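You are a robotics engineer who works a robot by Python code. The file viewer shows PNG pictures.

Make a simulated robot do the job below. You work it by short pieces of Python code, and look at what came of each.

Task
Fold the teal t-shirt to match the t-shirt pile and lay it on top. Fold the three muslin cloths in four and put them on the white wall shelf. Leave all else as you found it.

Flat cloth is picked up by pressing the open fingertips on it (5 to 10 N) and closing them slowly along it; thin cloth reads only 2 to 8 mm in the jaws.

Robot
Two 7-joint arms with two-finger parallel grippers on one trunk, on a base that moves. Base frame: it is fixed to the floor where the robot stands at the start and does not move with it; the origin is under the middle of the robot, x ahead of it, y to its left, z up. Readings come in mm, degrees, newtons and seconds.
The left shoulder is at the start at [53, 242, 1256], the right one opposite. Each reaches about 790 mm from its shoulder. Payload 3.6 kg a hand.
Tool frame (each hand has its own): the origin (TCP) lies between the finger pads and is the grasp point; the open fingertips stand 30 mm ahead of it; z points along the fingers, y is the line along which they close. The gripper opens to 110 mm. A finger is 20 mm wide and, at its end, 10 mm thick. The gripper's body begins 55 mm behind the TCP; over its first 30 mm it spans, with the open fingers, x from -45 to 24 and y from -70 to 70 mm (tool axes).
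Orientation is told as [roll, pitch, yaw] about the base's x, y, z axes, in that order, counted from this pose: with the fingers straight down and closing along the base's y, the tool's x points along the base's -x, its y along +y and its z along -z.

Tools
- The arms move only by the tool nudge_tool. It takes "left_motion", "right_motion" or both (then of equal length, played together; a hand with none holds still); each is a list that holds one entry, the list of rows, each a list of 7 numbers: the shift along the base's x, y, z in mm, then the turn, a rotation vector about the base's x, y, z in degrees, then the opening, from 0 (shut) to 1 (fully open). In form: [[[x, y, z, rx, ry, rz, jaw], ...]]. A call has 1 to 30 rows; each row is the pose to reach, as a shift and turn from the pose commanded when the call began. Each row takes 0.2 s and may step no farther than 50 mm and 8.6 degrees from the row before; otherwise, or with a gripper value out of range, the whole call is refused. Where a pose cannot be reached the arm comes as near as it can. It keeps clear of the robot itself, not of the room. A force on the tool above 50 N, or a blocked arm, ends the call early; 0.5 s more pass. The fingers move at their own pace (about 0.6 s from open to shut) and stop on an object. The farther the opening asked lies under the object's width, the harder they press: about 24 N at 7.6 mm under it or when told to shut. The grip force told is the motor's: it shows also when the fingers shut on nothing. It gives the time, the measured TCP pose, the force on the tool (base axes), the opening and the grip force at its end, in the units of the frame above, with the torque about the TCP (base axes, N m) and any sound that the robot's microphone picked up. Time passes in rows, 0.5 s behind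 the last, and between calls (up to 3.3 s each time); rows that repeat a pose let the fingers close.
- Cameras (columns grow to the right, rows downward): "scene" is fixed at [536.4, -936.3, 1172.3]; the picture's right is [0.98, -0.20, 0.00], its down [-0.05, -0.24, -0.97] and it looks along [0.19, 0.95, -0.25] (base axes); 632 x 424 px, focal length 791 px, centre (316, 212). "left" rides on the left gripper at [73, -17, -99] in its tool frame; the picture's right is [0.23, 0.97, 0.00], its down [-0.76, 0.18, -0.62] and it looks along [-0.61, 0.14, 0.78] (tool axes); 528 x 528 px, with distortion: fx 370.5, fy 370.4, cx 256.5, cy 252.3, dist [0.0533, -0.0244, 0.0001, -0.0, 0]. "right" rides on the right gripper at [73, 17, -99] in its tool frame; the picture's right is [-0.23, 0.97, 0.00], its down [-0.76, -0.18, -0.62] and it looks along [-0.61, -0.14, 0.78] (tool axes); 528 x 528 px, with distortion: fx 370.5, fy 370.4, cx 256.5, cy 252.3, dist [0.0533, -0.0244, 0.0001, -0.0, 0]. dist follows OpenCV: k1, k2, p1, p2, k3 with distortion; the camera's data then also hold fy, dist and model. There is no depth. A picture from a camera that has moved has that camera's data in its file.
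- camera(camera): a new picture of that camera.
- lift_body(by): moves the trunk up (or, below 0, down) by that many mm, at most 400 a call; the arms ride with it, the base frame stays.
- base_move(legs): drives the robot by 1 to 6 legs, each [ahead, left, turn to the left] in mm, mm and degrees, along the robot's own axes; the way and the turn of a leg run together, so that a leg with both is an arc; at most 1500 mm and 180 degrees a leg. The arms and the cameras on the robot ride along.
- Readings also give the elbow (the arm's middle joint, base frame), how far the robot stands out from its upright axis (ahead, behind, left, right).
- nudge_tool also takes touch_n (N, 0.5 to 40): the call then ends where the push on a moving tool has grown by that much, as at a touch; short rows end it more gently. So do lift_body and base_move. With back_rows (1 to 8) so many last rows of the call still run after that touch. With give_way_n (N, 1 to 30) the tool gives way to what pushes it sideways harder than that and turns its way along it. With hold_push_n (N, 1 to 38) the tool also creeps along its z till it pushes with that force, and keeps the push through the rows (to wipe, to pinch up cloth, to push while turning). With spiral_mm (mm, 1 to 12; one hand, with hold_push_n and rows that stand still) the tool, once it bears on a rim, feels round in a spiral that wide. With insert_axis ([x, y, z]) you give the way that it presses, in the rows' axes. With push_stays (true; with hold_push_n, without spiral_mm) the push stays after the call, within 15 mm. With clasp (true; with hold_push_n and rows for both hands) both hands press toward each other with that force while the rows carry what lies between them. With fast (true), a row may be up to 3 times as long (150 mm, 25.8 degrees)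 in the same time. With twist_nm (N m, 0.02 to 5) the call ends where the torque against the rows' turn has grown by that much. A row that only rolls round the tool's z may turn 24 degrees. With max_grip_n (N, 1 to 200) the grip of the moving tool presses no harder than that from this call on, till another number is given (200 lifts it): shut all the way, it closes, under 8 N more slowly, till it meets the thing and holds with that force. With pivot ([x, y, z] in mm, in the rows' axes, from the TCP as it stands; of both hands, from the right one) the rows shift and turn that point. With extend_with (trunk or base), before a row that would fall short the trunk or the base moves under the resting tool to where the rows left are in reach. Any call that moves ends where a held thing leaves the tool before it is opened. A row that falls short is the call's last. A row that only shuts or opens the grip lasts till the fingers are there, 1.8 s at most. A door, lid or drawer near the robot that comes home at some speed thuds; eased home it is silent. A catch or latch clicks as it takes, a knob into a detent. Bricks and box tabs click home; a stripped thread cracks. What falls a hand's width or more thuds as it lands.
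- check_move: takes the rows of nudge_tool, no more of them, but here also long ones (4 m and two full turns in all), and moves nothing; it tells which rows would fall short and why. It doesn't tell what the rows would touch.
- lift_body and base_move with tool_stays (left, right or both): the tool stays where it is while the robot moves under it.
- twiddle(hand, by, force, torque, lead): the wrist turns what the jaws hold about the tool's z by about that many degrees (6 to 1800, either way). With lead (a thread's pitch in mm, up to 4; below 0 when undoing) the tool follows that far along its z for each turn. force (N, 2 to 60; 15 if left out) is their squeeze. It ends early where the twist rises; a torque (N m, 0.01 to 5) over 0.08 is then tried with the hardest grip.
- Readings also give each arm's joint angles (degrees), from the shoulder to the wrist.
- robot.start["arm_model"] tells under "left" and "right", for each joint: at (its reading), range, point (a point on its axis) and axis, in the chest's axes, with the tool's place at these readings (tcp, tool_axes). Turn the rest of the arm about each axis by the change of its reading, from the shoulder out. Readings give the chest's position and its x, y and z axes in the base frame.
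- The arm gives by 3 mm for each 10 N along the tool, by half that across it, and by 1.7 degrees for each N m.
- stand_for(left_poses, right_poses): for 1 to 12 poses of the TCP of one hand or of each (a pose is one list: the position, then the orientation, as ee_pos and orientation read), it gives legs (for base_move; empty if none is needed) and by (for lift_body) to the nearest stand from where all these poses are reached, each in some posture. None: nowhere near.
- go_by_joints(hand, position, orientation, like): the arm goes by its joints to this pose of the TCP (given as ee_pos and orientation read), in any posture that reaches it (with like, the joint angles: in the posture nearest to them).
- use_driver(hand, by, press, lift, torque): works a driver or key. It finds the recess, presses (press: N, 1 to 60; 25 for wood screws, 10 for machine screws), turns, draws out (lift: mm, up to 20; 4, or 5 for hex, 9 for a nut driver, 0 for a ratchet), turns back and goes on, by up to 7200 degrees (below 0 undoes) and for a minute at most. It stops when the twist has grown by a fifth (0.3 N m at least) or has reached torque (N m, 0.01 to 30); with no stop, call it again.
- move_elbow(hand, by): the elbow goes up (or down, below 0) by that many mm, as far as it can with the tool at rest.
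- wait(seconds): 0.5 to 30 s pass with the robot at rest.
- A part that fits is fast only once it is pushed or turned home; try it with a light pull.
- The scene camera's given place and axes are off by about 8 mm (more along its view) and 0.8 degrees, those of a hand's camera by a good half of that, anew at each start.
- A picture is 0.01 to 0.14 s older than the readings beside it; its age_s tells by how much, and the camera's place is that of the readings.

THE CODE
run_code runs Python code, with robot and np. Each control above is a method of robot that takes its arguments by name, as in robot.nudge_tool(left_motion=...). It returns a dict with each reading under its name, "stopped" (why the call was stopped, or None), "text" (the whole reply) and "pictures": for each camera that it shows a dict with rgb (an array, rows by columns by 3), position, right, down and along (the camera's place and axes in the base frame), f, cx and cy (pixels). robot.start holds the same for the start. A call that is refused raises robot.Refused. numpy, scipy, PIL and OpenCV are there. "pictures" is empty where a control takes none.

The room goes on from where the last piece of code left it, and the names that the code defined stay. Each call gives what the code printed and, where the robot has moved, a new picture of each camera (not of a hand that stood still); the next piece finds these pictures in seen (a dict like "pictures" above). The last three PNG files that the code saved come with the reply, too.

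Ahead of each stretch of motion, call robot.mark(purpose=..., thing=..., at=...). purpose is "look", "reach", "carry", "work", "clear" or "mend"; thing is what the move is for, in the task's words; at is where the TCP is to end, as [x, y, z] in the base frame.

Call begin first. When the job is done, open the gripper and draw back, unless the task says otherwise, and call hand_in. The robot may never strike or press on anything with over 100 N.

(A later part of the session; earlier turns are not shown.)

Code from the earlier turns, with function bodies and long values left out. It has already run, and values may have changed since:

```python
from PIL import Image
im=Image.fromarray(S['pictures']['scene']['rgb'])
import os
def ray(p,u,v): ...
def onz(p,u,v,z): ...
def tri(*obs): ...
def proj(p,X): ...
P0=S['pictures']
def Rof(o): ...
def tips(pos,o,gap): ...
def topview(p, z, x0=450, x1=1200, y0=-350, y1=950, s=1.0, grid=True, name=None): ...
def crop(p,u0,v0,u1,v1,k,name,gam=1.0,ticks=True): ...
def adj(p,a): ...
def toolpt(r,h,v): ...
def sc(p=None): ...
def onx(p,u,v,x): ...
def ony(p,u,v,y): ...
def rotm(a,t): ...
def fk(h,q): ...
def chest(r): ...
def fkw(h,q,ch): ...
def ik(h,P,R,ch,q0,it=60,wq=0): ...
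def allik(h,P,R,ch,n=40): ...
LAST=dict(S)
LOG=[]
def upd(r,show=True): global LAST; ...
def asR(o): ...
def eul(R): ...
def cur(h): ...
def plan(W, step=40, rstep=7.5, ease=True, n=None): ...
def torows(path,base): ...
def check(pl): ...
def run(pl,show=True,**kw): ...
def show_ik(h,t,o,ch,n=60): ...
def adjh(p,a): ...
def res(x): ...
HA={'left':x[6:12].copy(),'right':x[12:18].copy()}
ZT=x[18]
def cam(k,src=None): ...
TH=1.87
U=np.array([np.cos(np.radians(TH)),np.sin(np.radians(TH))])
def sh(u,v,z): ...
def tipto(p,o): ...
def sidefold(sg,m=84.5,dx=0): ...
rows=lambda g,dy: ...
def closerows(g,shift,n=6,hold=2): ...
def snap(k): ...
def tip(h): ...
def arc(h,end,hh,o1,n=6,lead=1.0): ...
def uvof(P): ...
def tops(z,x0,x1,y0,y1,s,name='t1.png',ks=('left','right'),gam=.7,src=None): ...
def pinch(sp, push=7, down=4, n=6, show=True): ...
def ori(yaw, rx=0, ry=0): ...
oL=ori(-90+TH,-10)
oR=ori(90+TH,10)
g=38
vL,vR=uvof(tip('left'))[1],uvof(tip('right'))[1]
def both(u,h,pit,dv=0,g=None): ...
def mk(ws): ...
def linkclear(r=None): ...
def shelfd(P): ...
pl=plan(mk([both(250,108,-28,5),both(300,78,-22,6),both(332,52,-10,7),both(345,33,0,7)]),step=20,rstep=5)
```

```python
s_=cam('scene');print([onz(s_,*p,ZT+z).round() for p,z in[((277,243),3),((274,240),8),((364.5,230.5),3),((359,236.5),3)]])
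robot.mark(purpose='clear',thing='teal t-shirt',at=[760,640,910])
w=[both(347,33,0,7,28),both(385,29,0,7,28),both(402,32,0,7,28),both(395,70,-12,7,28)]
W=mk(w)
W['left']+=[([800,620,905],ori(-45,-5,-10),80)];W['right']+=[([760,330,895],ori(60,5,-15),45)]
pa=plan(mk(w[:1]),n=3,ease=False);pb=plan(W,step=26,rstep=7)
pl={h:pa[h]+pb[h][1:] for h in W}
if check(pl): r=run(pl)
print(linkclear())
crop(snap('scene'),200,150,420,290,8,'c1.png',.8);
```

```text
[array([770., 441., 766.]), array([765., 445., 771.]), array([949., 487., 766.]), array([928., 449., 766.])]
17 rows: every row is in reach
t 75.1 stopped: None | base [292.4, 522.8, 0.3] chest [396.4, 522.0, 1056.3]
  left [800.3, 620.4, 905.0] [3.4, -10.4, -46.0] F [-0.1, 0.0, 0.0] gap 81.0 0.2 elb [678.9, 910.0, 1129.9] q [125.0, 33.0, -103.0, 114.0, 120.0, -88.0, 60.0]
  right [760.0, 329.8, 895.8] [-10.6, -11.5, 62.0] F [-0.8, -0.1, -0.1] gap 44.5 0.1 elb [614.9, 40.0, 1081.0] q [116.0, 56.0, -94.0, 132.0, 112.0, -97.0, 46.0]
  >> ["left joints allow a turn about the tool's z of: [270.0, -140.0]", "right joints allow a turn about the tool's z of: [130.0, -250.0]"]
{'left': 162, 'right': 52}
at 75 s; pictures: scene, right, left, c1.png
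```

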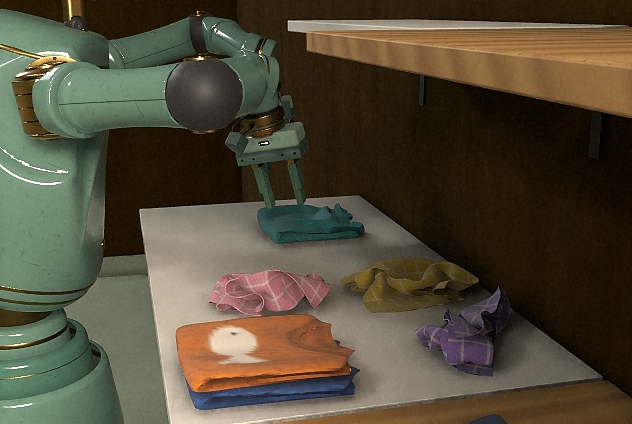

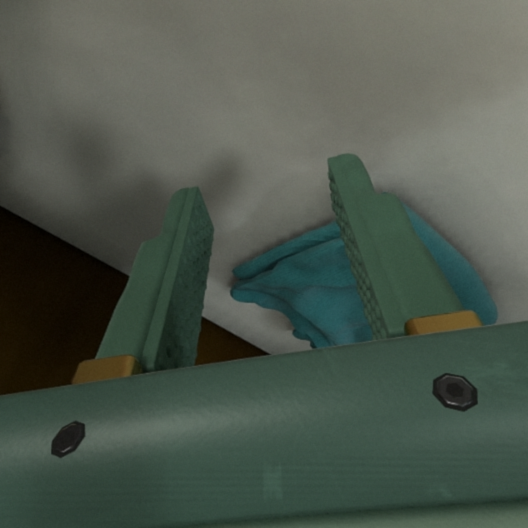

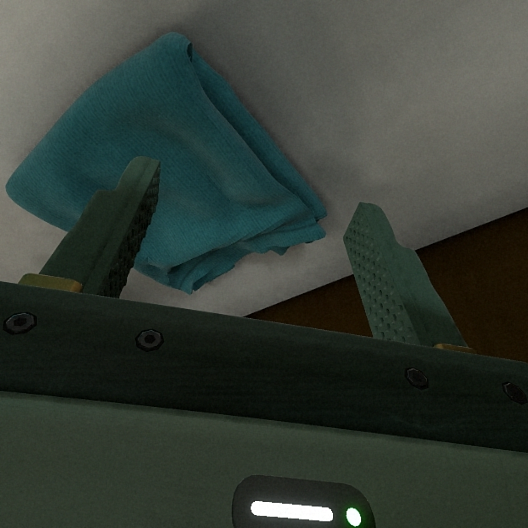

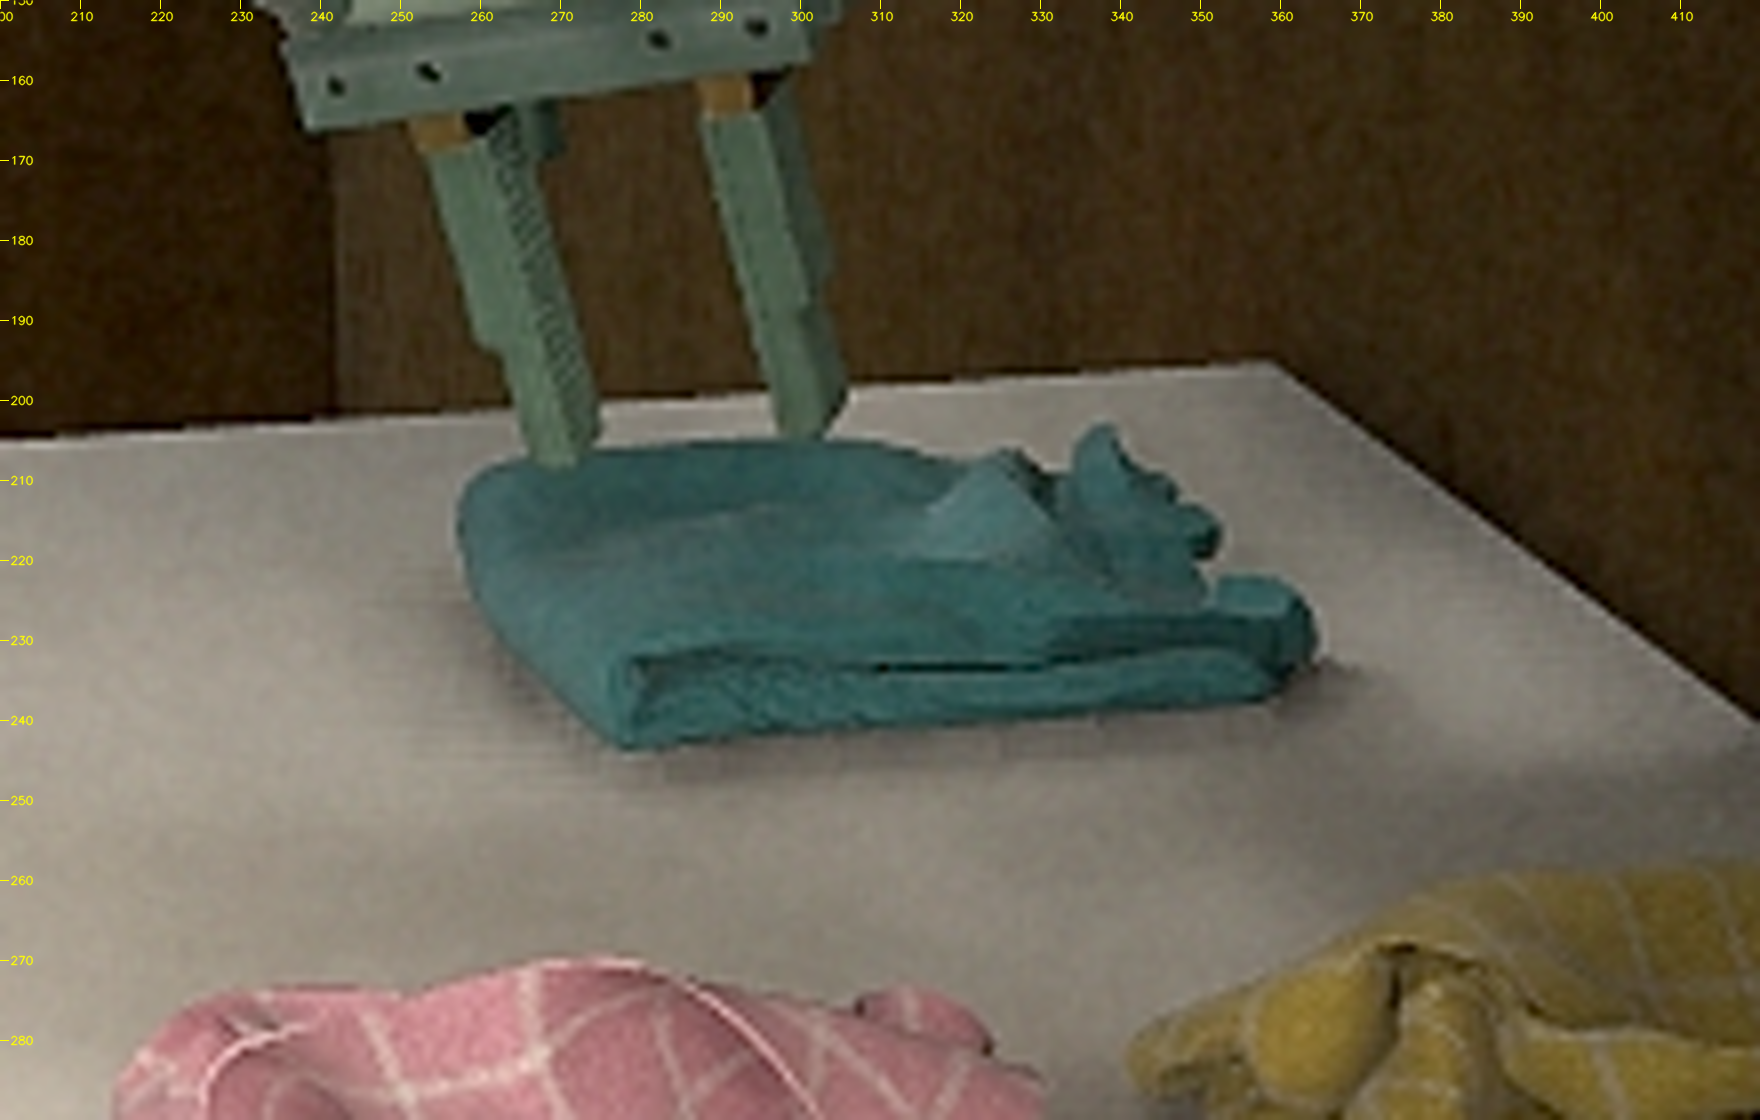

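```python
tops(ZT+15,720,1000,400,660,3.4)
crop(seen['left'],0,20,350,310,5,'c2.png',.6)
cl=cam('left');s_=cam('scene')
print(tri((cl,178,32),(s_,259,212)),tri((cl,6,190),(s_,275,238)))
```

```text
(array([759.8, 602.8, 784.3]), [1.4, 1.4]) (array([767.3, 430.9, 779.4]), [2.6, 2.6])
at 75 s; pictures: t1.png, c2.png
```

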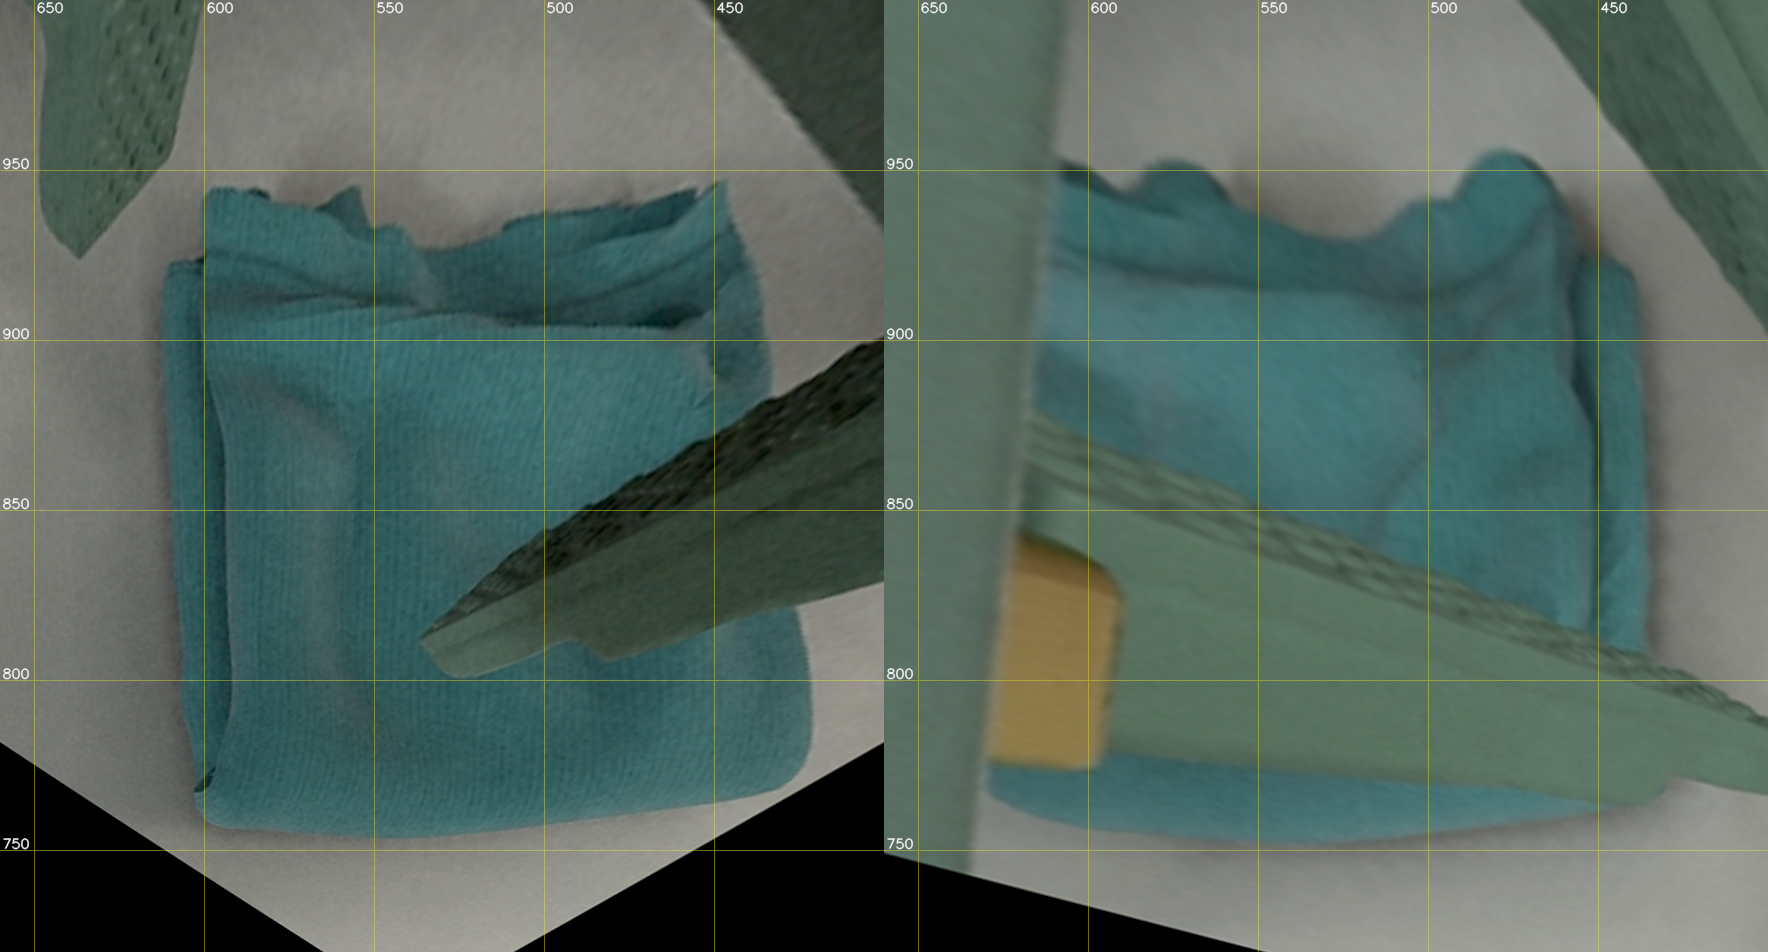

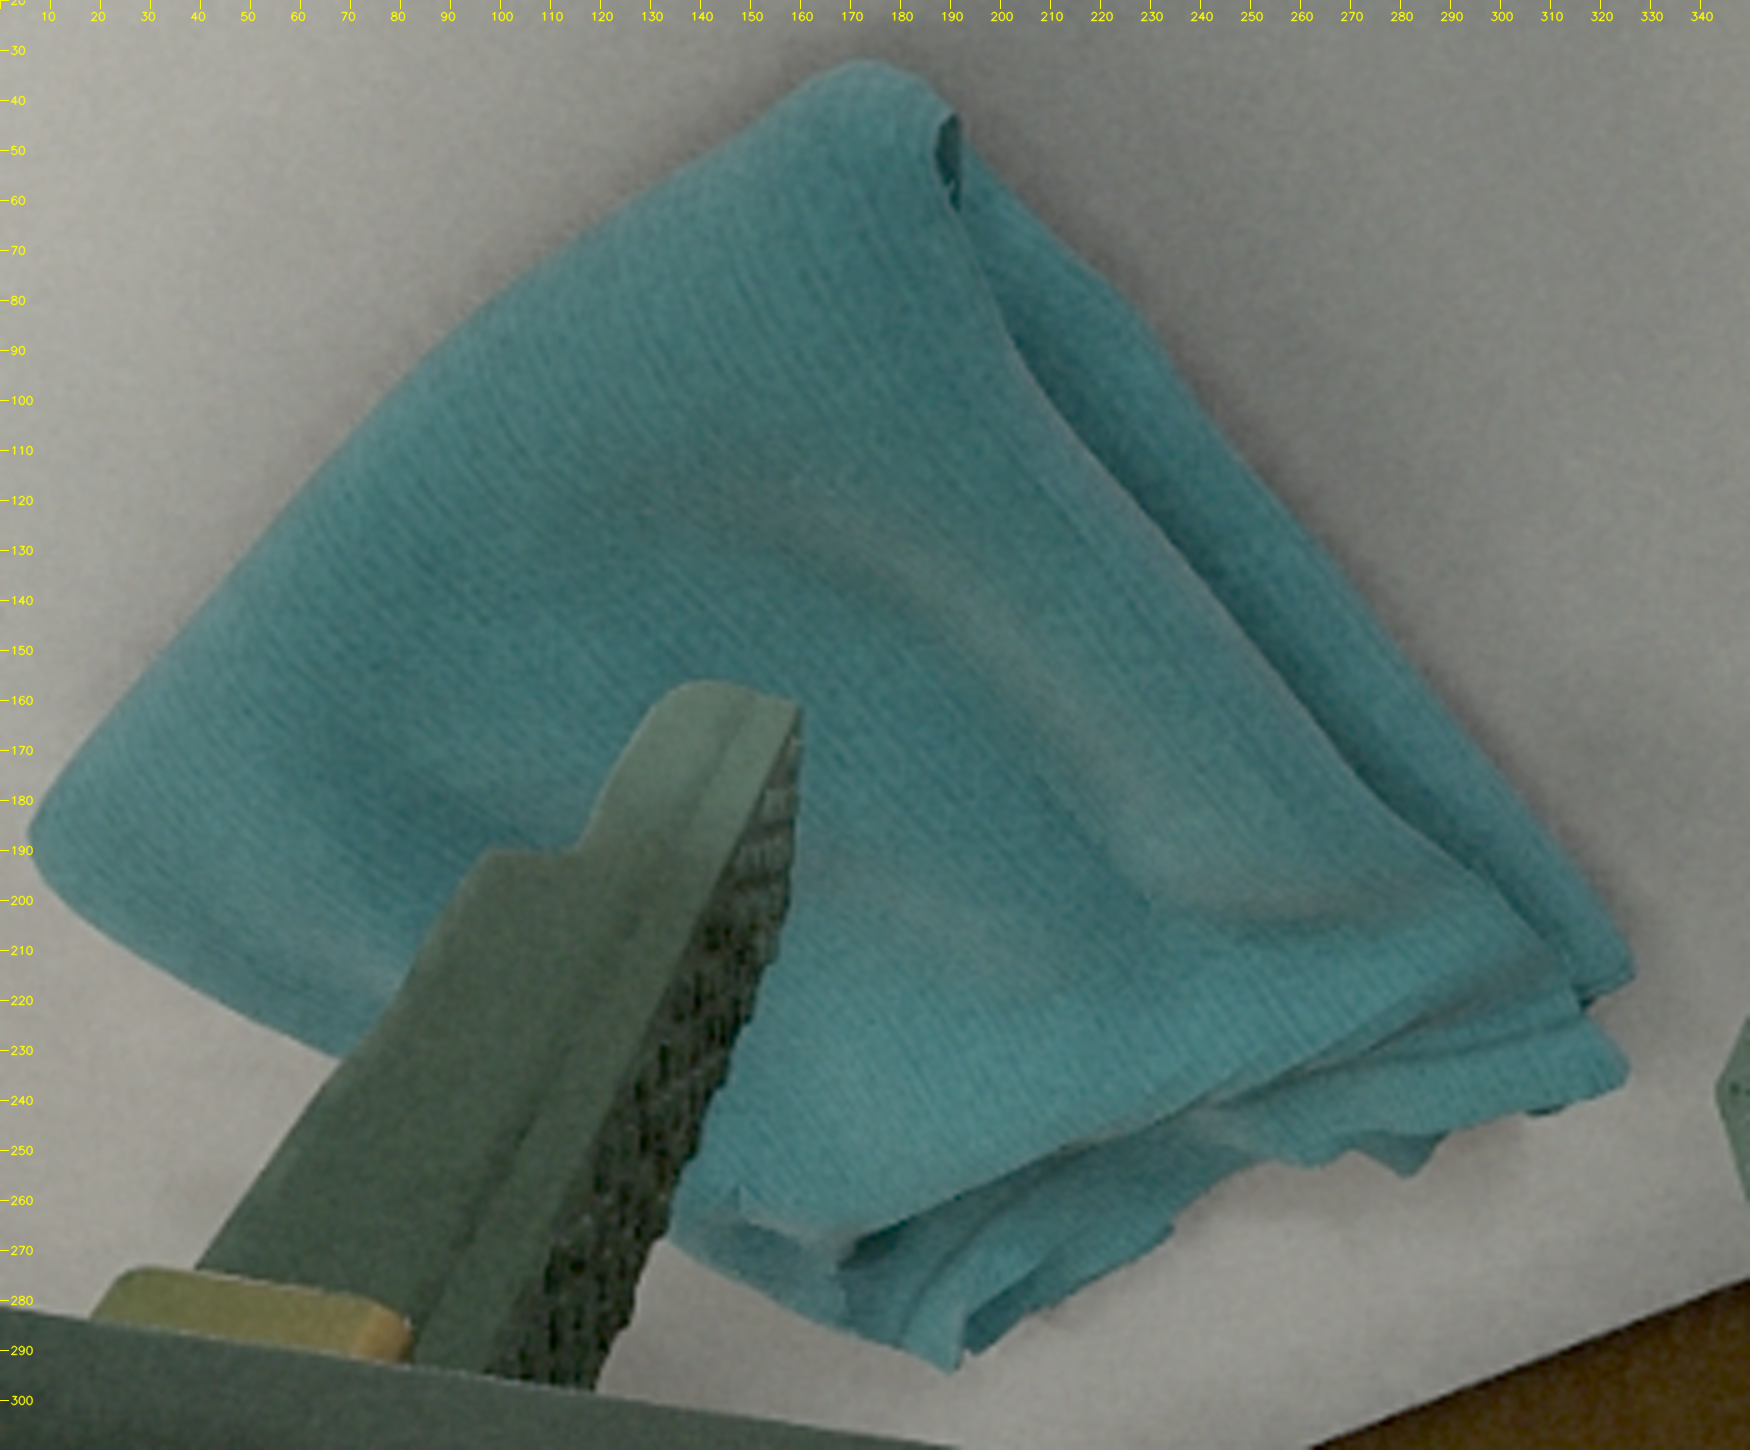

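```python
robot.mark(purpose='reach',thing='teal t-shirt, folded',at=[846,521,806])
o0=[0,0,3]
pl=plan({'left':[([838,545,870],[0,-2,-10],110),([845,522,835],o0,110),([845,521,818],o0,110)],'right':[([720,310,895],ori(70,5,-12),45),([700,300,895],ori(78,8,-10),45),([695,298,895],ori(80,8,-10),45)]},step=25)
if check(pl):
    r=run(pl,show=False)
    r=upd(robot.nudge_tool(left_motion=[[[0,0,-3,0,0,0,1],[0,0,-6,0,0,0,1]]+[[0,0,-6,0,0,0,1]]*3],hold_push_n=5))
```

```text
9 rows: every row is in reach
t 78.8 stopped: None | base [292.4, 522.8, 0.3] chest [396.4, 521.9, 1056.3]
  left [845.0, 520.9, 805.4] [0.1, -0.2, 2.8] F [-0.4, 0.2, 1.6] gap 110.0 0.0 elb [725.0, 766.1, 1092.0] q [116.0, 5.0, -114.0, 80.0, 128.0, -82.0, 96.0]
  right [695.6, 297.9, 894.6] [-8.6, -9.8, 81.4] F [-0.9, -0.3, -0.1] gap 44.5 0.0 elb [557.3, 0.9, 1069.0] q [114.0, 69.0, -91.0, 143.0, 119.0, -97.0, 24.0]
  >> ["left joints allow a turn about the tool's z of: [290.0, -100.0]"]
at 79 s; pictures: scene, right, left
```

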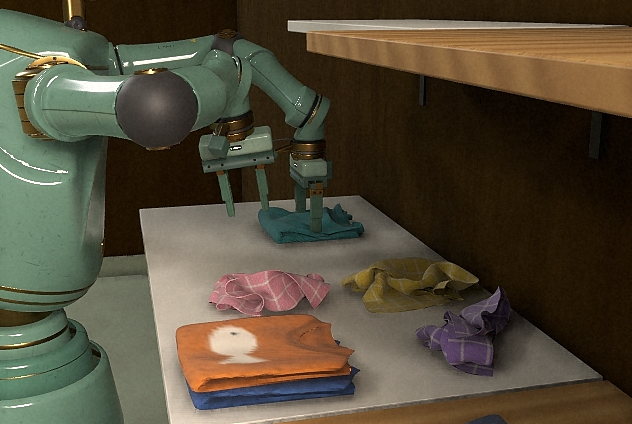

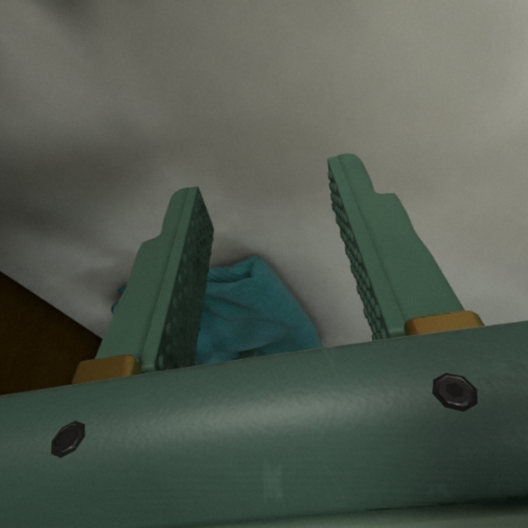

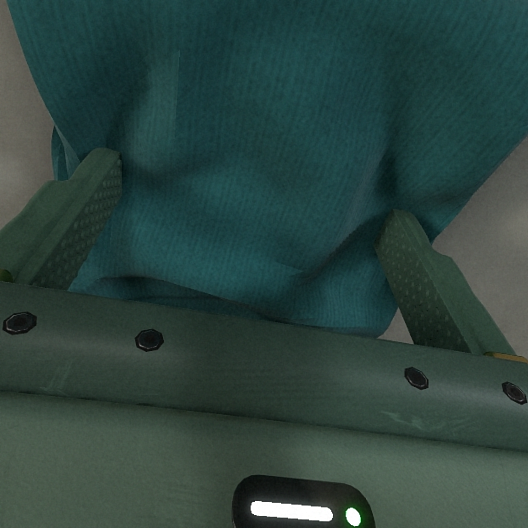

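```python
robot.mark(purpose='work',thing='teal t-shirt, turn it so that its collar will face the wall',at=[668,521,803])
rows=[[0,0,0,0,0,0,1]]*3+[[-3*i,0,0,0,0,-6.7*i,1] for i in range(1,7)]
r=upd(robot.nudge_tool(left_motion=[rows],hold_push_n=4))
crop(snap('scene'),200,150,420,290,8,'c1.png',.8);
```

```text
t 81.0 stopped: None | base [292.4, 522.8, 0.3] chest [396.2, 522.0, 1056.3]
  left [826.4, 521.2, 802.1] [0.1, -0.4, -37.2] F [0.2, -0.1, 2.9] gap 110.0 0.0 elb [726.1, 782.0, 1071.1] q [112.0, 8.0, -108.0, 86.0, 122.0, -87.0, 64.0]
  right [695.5, 297.9, 894.6] [-8.6, -9.8, 81.4] F [-0.8, -0.1, 0.0] gap 44.5 0.0 elb [557.3, 0.9, 1069.0] q [114.0, 69.0, -91.0, 143.0, 119.0, -97.0, 24.0]
  >> ["left joints allow a turn about the tool's z of: [250.0, -140.0]"]
at 81 s; pictures: scene, left, c1.png
```

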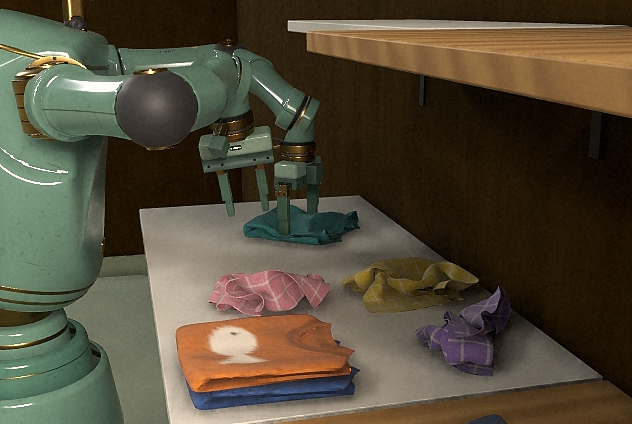

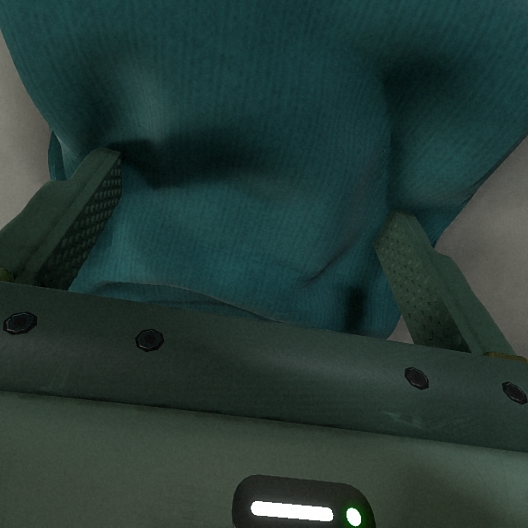

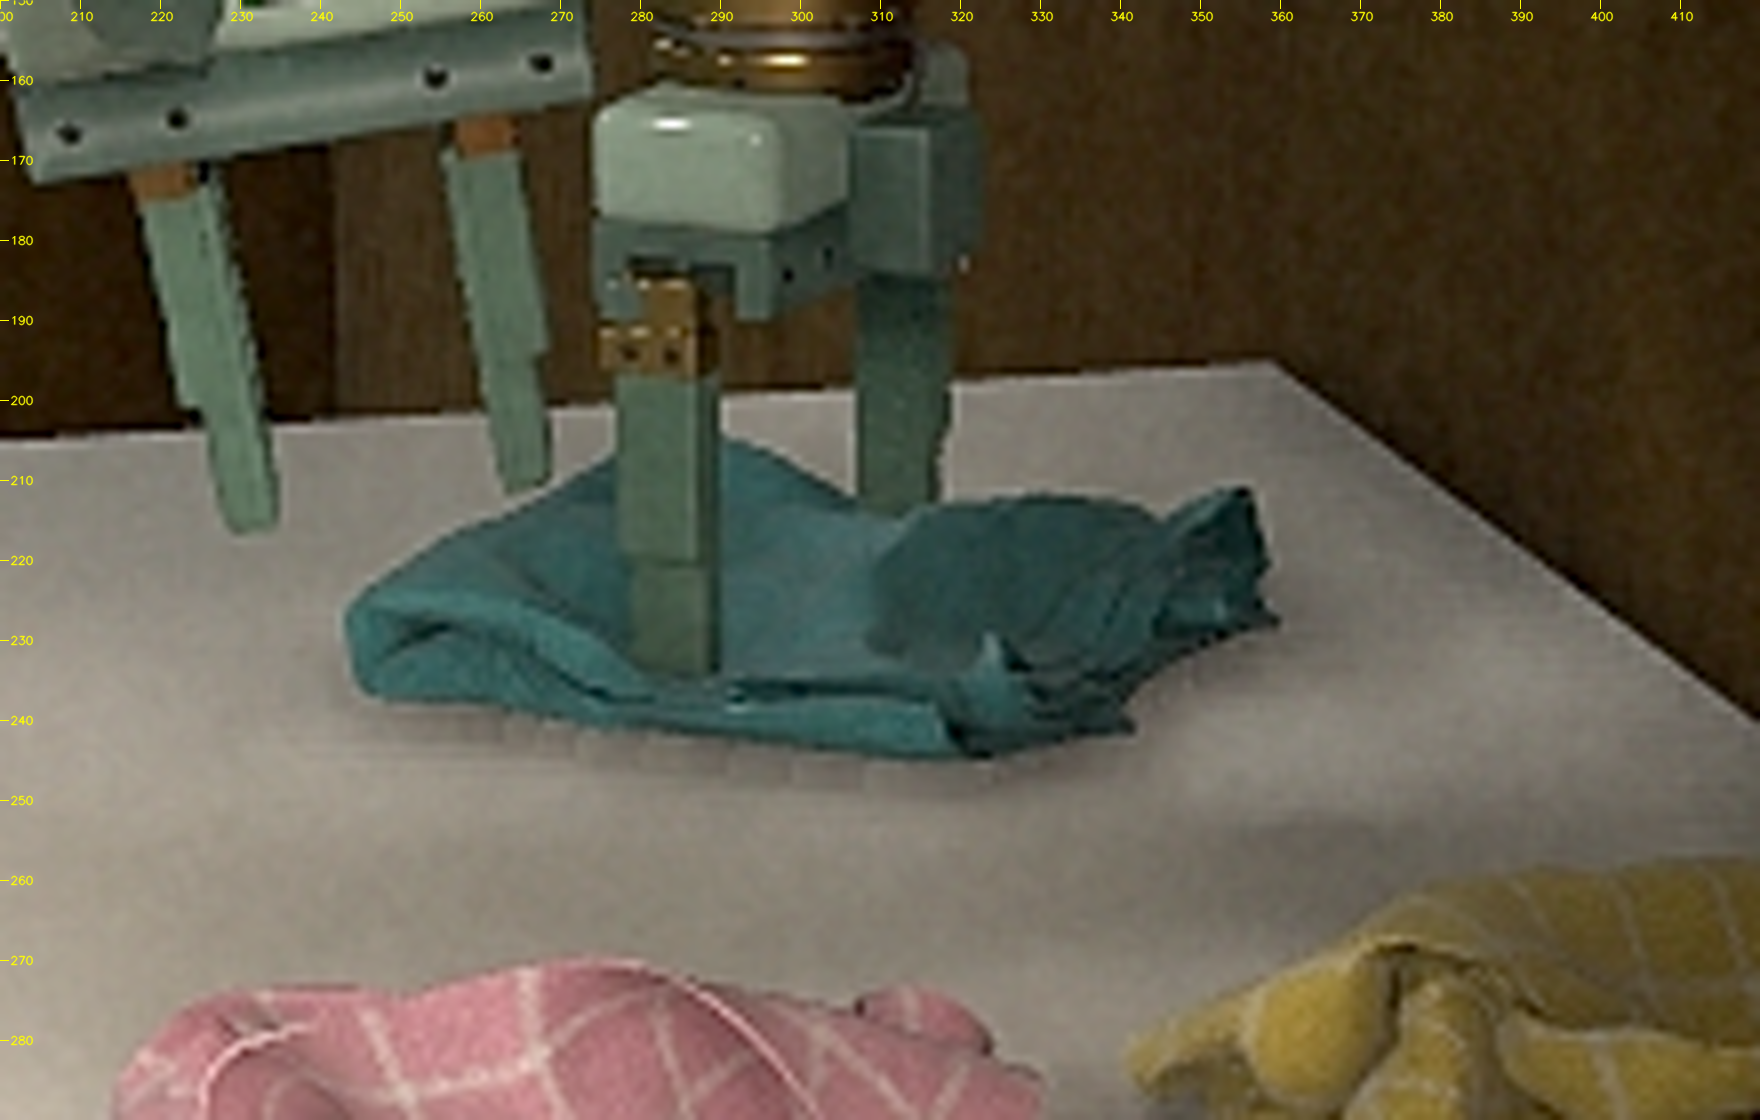

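```python
n=18
rows=[[-150*i/n,0,0,0,0,-141*i/n,1] for i in range(1,n+1)]
print(robot.check_move(left_motion=[rows])['text'])
r=upd(robot.nudge_tool(left_motion=[rows],hold_push_n=4))
crop(snap('scene'),130,150,350,290,8,'c1.png',.8);
```

```text
every row is in reach
t 85.1 stopped: None | base [292.4, 522.8, 0.3] chest [396.2, 522.0, 1056.3]
  left [676.8, 521.0, 801.0] [0.3, 0.1, -178.2] F [0.7, -0.4, 4.0] gap 110.0 0.1 elb [722.1, 807.0, 1011.0] q [100.0, 13.0, -95.0, 118.0, 114.0, -105.0, -40.0]
  right [695.4, 297.9, 894.7] [-8.6, -9.8, 81.4] F [-1.1, -0.3, 0.0] gap 44.5 0.0 elb [557.3, 0.9, 1069.0] q [114.0, 69.0, -91.0, 143.0, 119.0, -97.0, 24.0]
  >> ["left joints allow a turn about the tool's z of: [160.0, -280.0]"]
at 85 s; pictures: scene, left, c1.png
```

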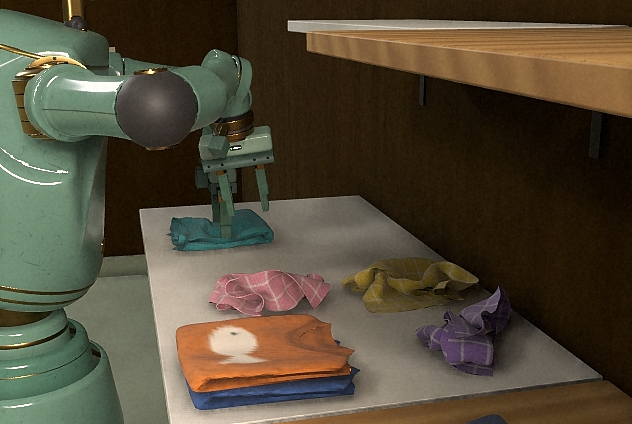

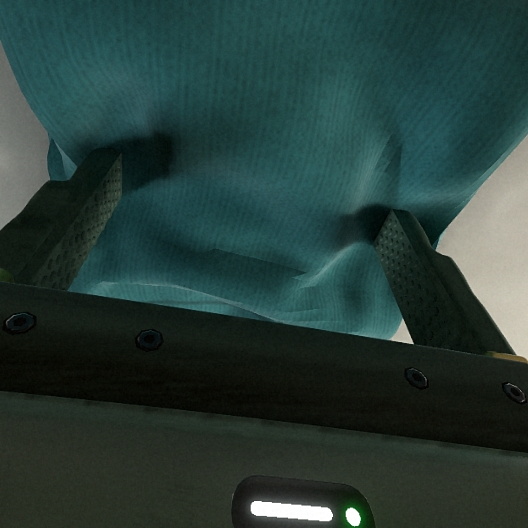

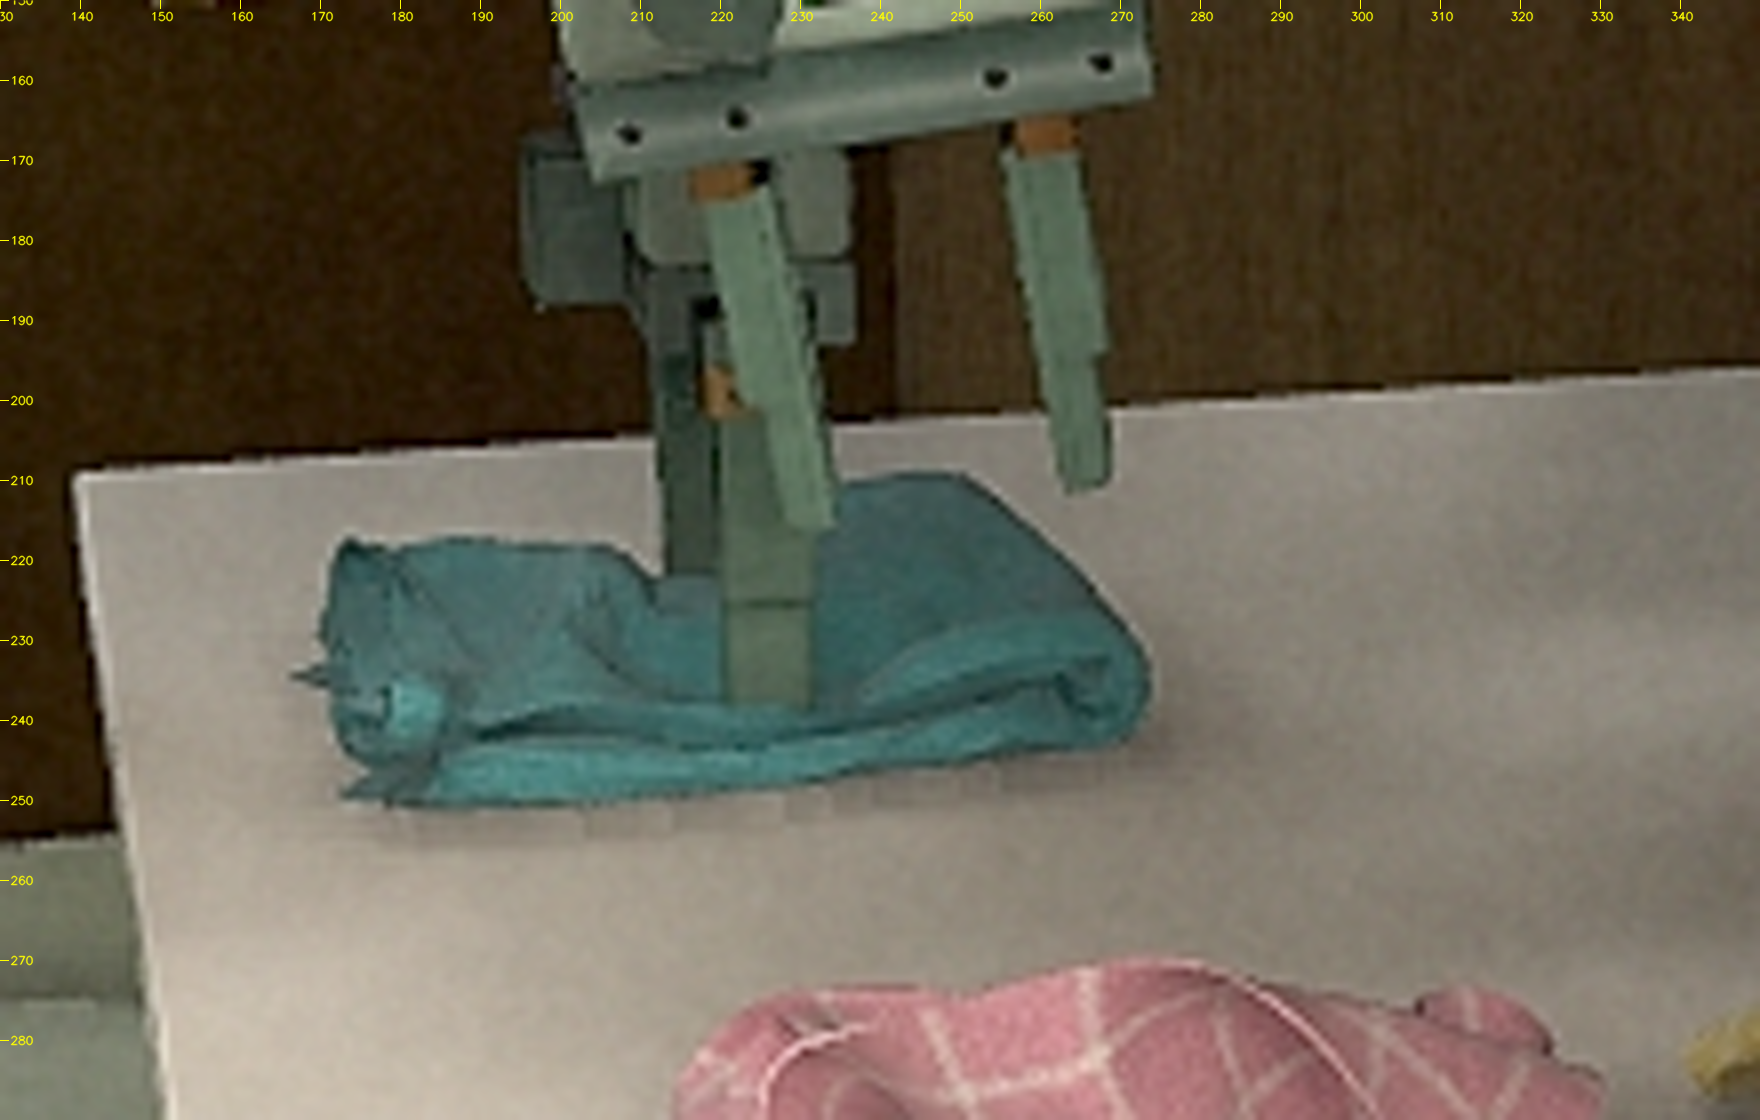

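```python
rr=[r for r in LOG if abs(r['time_s']-54.6)<.2][0]
ims=[]
for h in('left','right'):
    p=adjh(rr['pictures'][h],HA[h]);ims.append(topview(p,100,x0=200,x1=700,y0=100,y1=950,s=1.1))
im=np.hstack(ims);Image.fromarray(((im/255.)**.6*255).astype(np.uint8)).save('t1.png');print(rr['robot x, y, heading'])
p=adjh(P0['right'],HA['right']);print('leg foot',onz(p,192,3,0).round(),onz(p,194,18,0).round(),'wood corner',onz(p,25,56,760).round())
print(LAST['stands out'])
```

```text
Traceback (most recent call last):
  File "code40", line 5, in <module>
    p=adjh(rr['pictures'][h],HA[h]);ims.append(topview(p,100,x0=200,x1=700,y0=100,y1=950,s=1.1))
           ~~~~~~~~~~~~~~^^^
KeyError: 'left'
at 85 s; pictures: none, as the robot has not moved
```

```python
fs=sorted(os.listdir('pics'));print(len(fs),fs[-45:])
```

```text
182 ['067_scene.png', '068_left.json', '068_left.png', '068_right.json', '068_right.png', '068_scene.json', '068_scene.png', '071_scene.json', '071_scene.png', '072_left.json', '072_left.png', '072_right.json', '072_right.png', '072_scene.json', '072_scene.png', '075_scene.json', '075_scene.png', '076_left.json', '076_left.png', '076_right.json', '076_right.png', '076_scene.json', '076_scene.png', '080_left.json', '080_left.png', '080_right.json', '080_right.png', '080_scene.json', '080_scene.png', '082_scene.json', '082_scene.png', '083_left.json', '083_left.png', '083_right.json', '083_right.png', '083_scene.json', '083_scene.png', '086_scene.json', '086_scene.png', '087_left.json', '087_left.png', '087_right.json', '087_right.png', '087_scene.json', '087_scene.png']
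at 85 s; pictures: none, as the robot has not moved
```

```python
import json,glob
def load(n,k):
    d=json.load(open(f'pics/{n:03d}_{k}.json'));d['rgb']=np.array(Image.open(f'pics/{n:03d}_{k}.png').convert('RGB'));return d
for fn in sorted(glob.glob('pics/*_left.json')):
    d=json.load(open(fn));print(fn[5:8],np.round(d.get('position',0)).tolist(),end='; ')
print(d.keys())
p=adjh(P0['right'],HA['right']);print('leg foot',onz(p,192,3,0).round(),onz(p,194,18,0).round(),'wood corner',onz(p,25,56,760).round())
```

```text
000 [383.0, 266.0, 1012.0]; 001 [383.0, 266.0, 1012.0]; 004 [383.0, 266.0, 1012.0]; 006 [383.0, 266.0, 1012.0]; 009 [300.0, 102.0, 1192.0]; 011 [470.0, 630.0, 1192.0]; 013 [469.0, 629.0, 992.0]; 018 [469.0, 629.0, 992.0]; 022 [762.0, 702.0, 902.0]; 024 [762.0, 702.0, 893.0]; 026 [763.0, 686.0, 893.0]; 030 [746.0, 454.0, 865.0]; 034 [747.0, 439.0, 866.0]; 038 [747.0, 439.0, 866.0]; 042 [529.0, 595.0, 1037.0]; 046 [512.0, 361.0, 902.0]; 049 [512.0, 374.0, 892.0]; 053 [507.0, 547.0, 887.0]; 057 [554.0, 676.0, 962.0]; 063 [568.0, 661.0, 879.0]; 068 [692.0, 666.0, 982.0]; 072 [875.0, 676.0, 910.0]; 076 [722.0, 668.0, 988.0]; 080 [773.0, 500.0, 904.0]; 083 [758.0, 552.0, 901.0]; 087 [750.0, 540.0, 900.0]; dict_keys(['position', 'right', 'down', 'along', 'f', 'cx', 'cy', 'fy', 'dist', 'model', 'age_s'])
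leg foot [ 400. -242.    0.] [ 428. -247.    0.] wood corner [ 356. -211.  760.]
at 85 s; pictures: none, as the robot has not moved
```

```python
ims=[topview(adjh(load(57,h),HA[h]),100,x0=200,x1=700,y0=100,y1=950,s=1.1) for h in('left','right')]
im=np.hstack(ims);Image.fromarray(((im/255.)**.6*255).astype(np.uint8)).save('t1.png')
```

```text
at 85 s; pictures: t1.png
```

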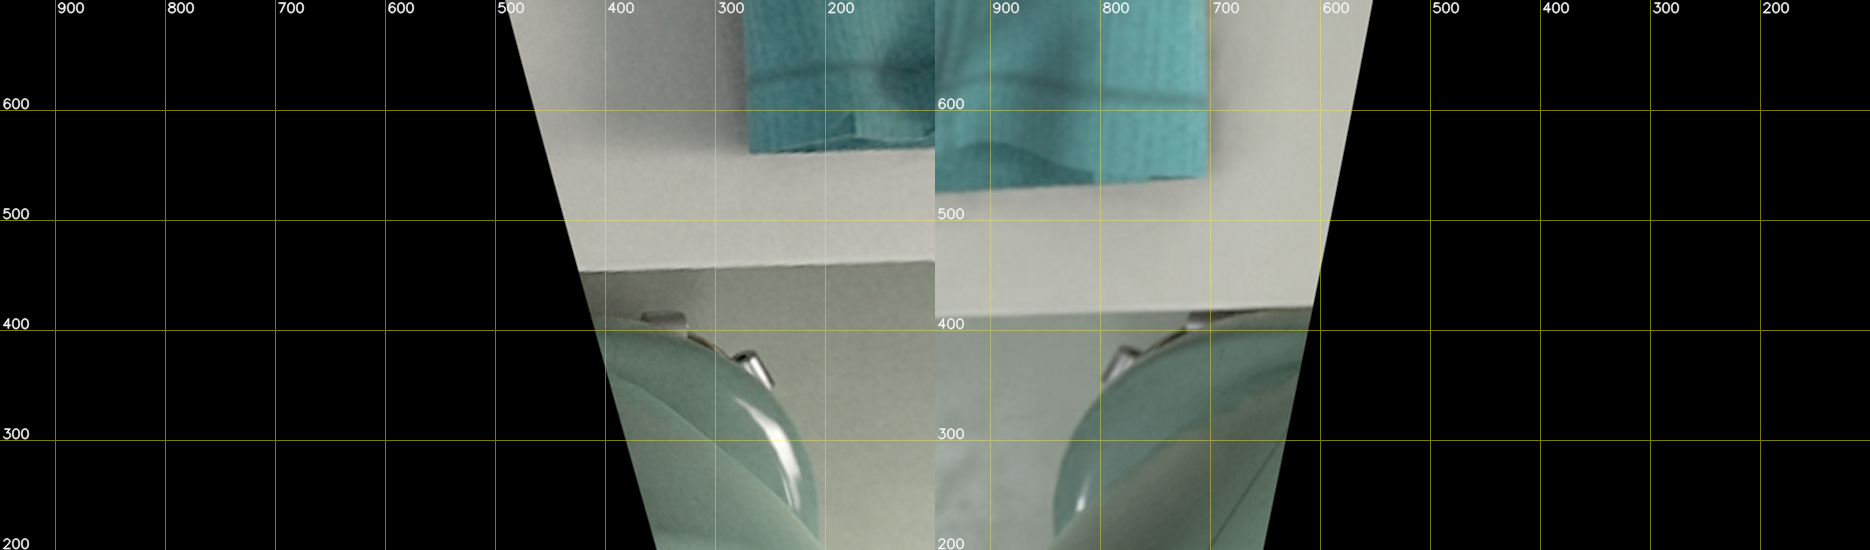

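```python
robot.mark(purpose='reach',thing='teal t-shirt, its fold',at=[740,592,865])
p,_,_=cur('left')
pl=plan({'left':[(p+[0,0,35],None,100),(p+[45,50,85],ori(-135,-5),70)]},step=30,rstep=8)
if check(pl):
    r=run(pl,show=False)
    r=upd(robot.base_move(legs=[[-190,0,0]]),False)
    oL=ori(-90+TH,-10);oR=ori(90+TH,10)
    W={'left':[(tipto([690,592,ZT+95],oL),ori(-100,-8),46),(tipto([738,590,ZT+72],oL),oL,44)],'right':[(tipto([680,420,ZT+100],oR),oR,44),(tipto([744,459,ZT+72],oR),oR,44)]}
    pl=plan(W,step=35)
    if check(pl): r=run(pl)
print(linkclear())
```

```text
9 rows: every row is in reach
10 rows: every row is in reach
t 92.8 stopped: None | base [96.5, 519.9, 0.2] chest [203.9, 521.6, 1056.2]
  left [737.4, 595.4, 865.7] [-0.3, -10.0, -88.2] F [0.1, -0.2, 0.4] gap 43.5 0.1 elb [528.1, 827.9, 1063.0] q [110.0, 17.0, -94.0, 67.0, 129.0, -96.0, -10.0]
  right [744.2, 453.9, 865.0] [-0.2, -10.2, 91.8] F [-1.0, -0.1, 0.3] gap 44.5 0.0 elb [532.0, 224.1, 1044.1] q [105.0, 16.0, -87.0, 64.0, 126.0, -102.0, -12.0]
  >> ["left joints allow a turn about the tool's z of: [180.0, -200.0]", "right joints allow a turn about the tool's z of: [210.0, -170.0]"]
{'left': 172, 'right': 50}
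at 93 s; pictures: scene, right, left
```

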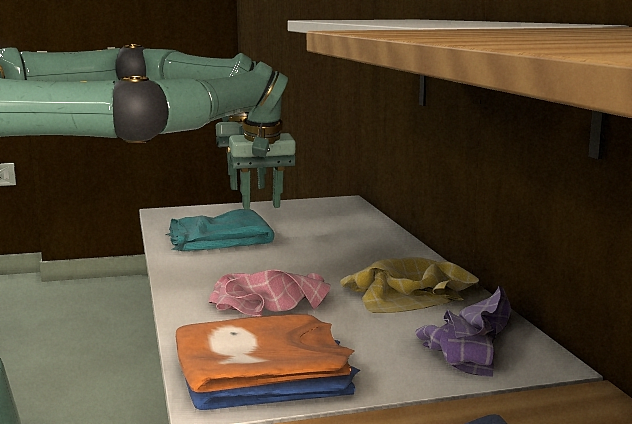

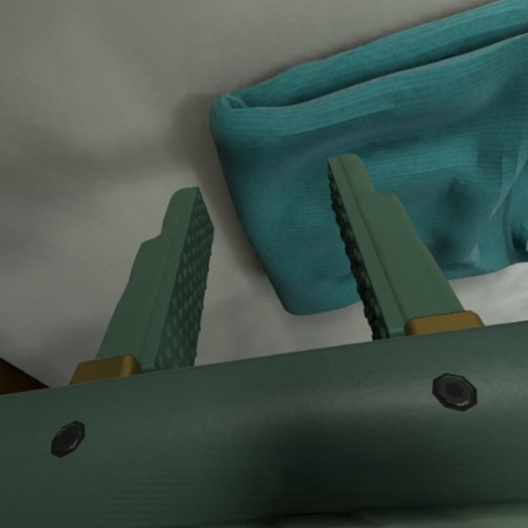

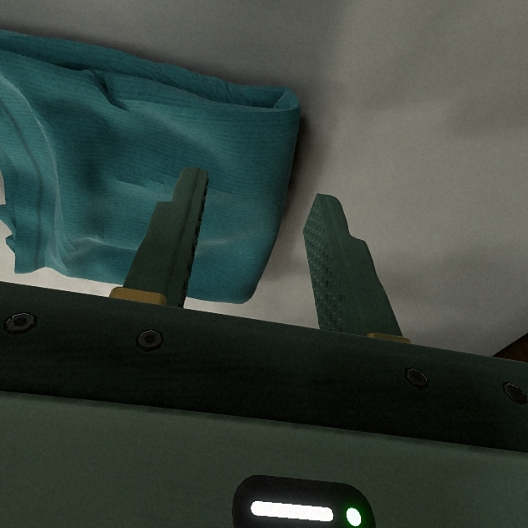

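```python
tops(ZT+15,560,820,400,660,3.4)
```

```text
at 93 s; pictures: t1.png
```

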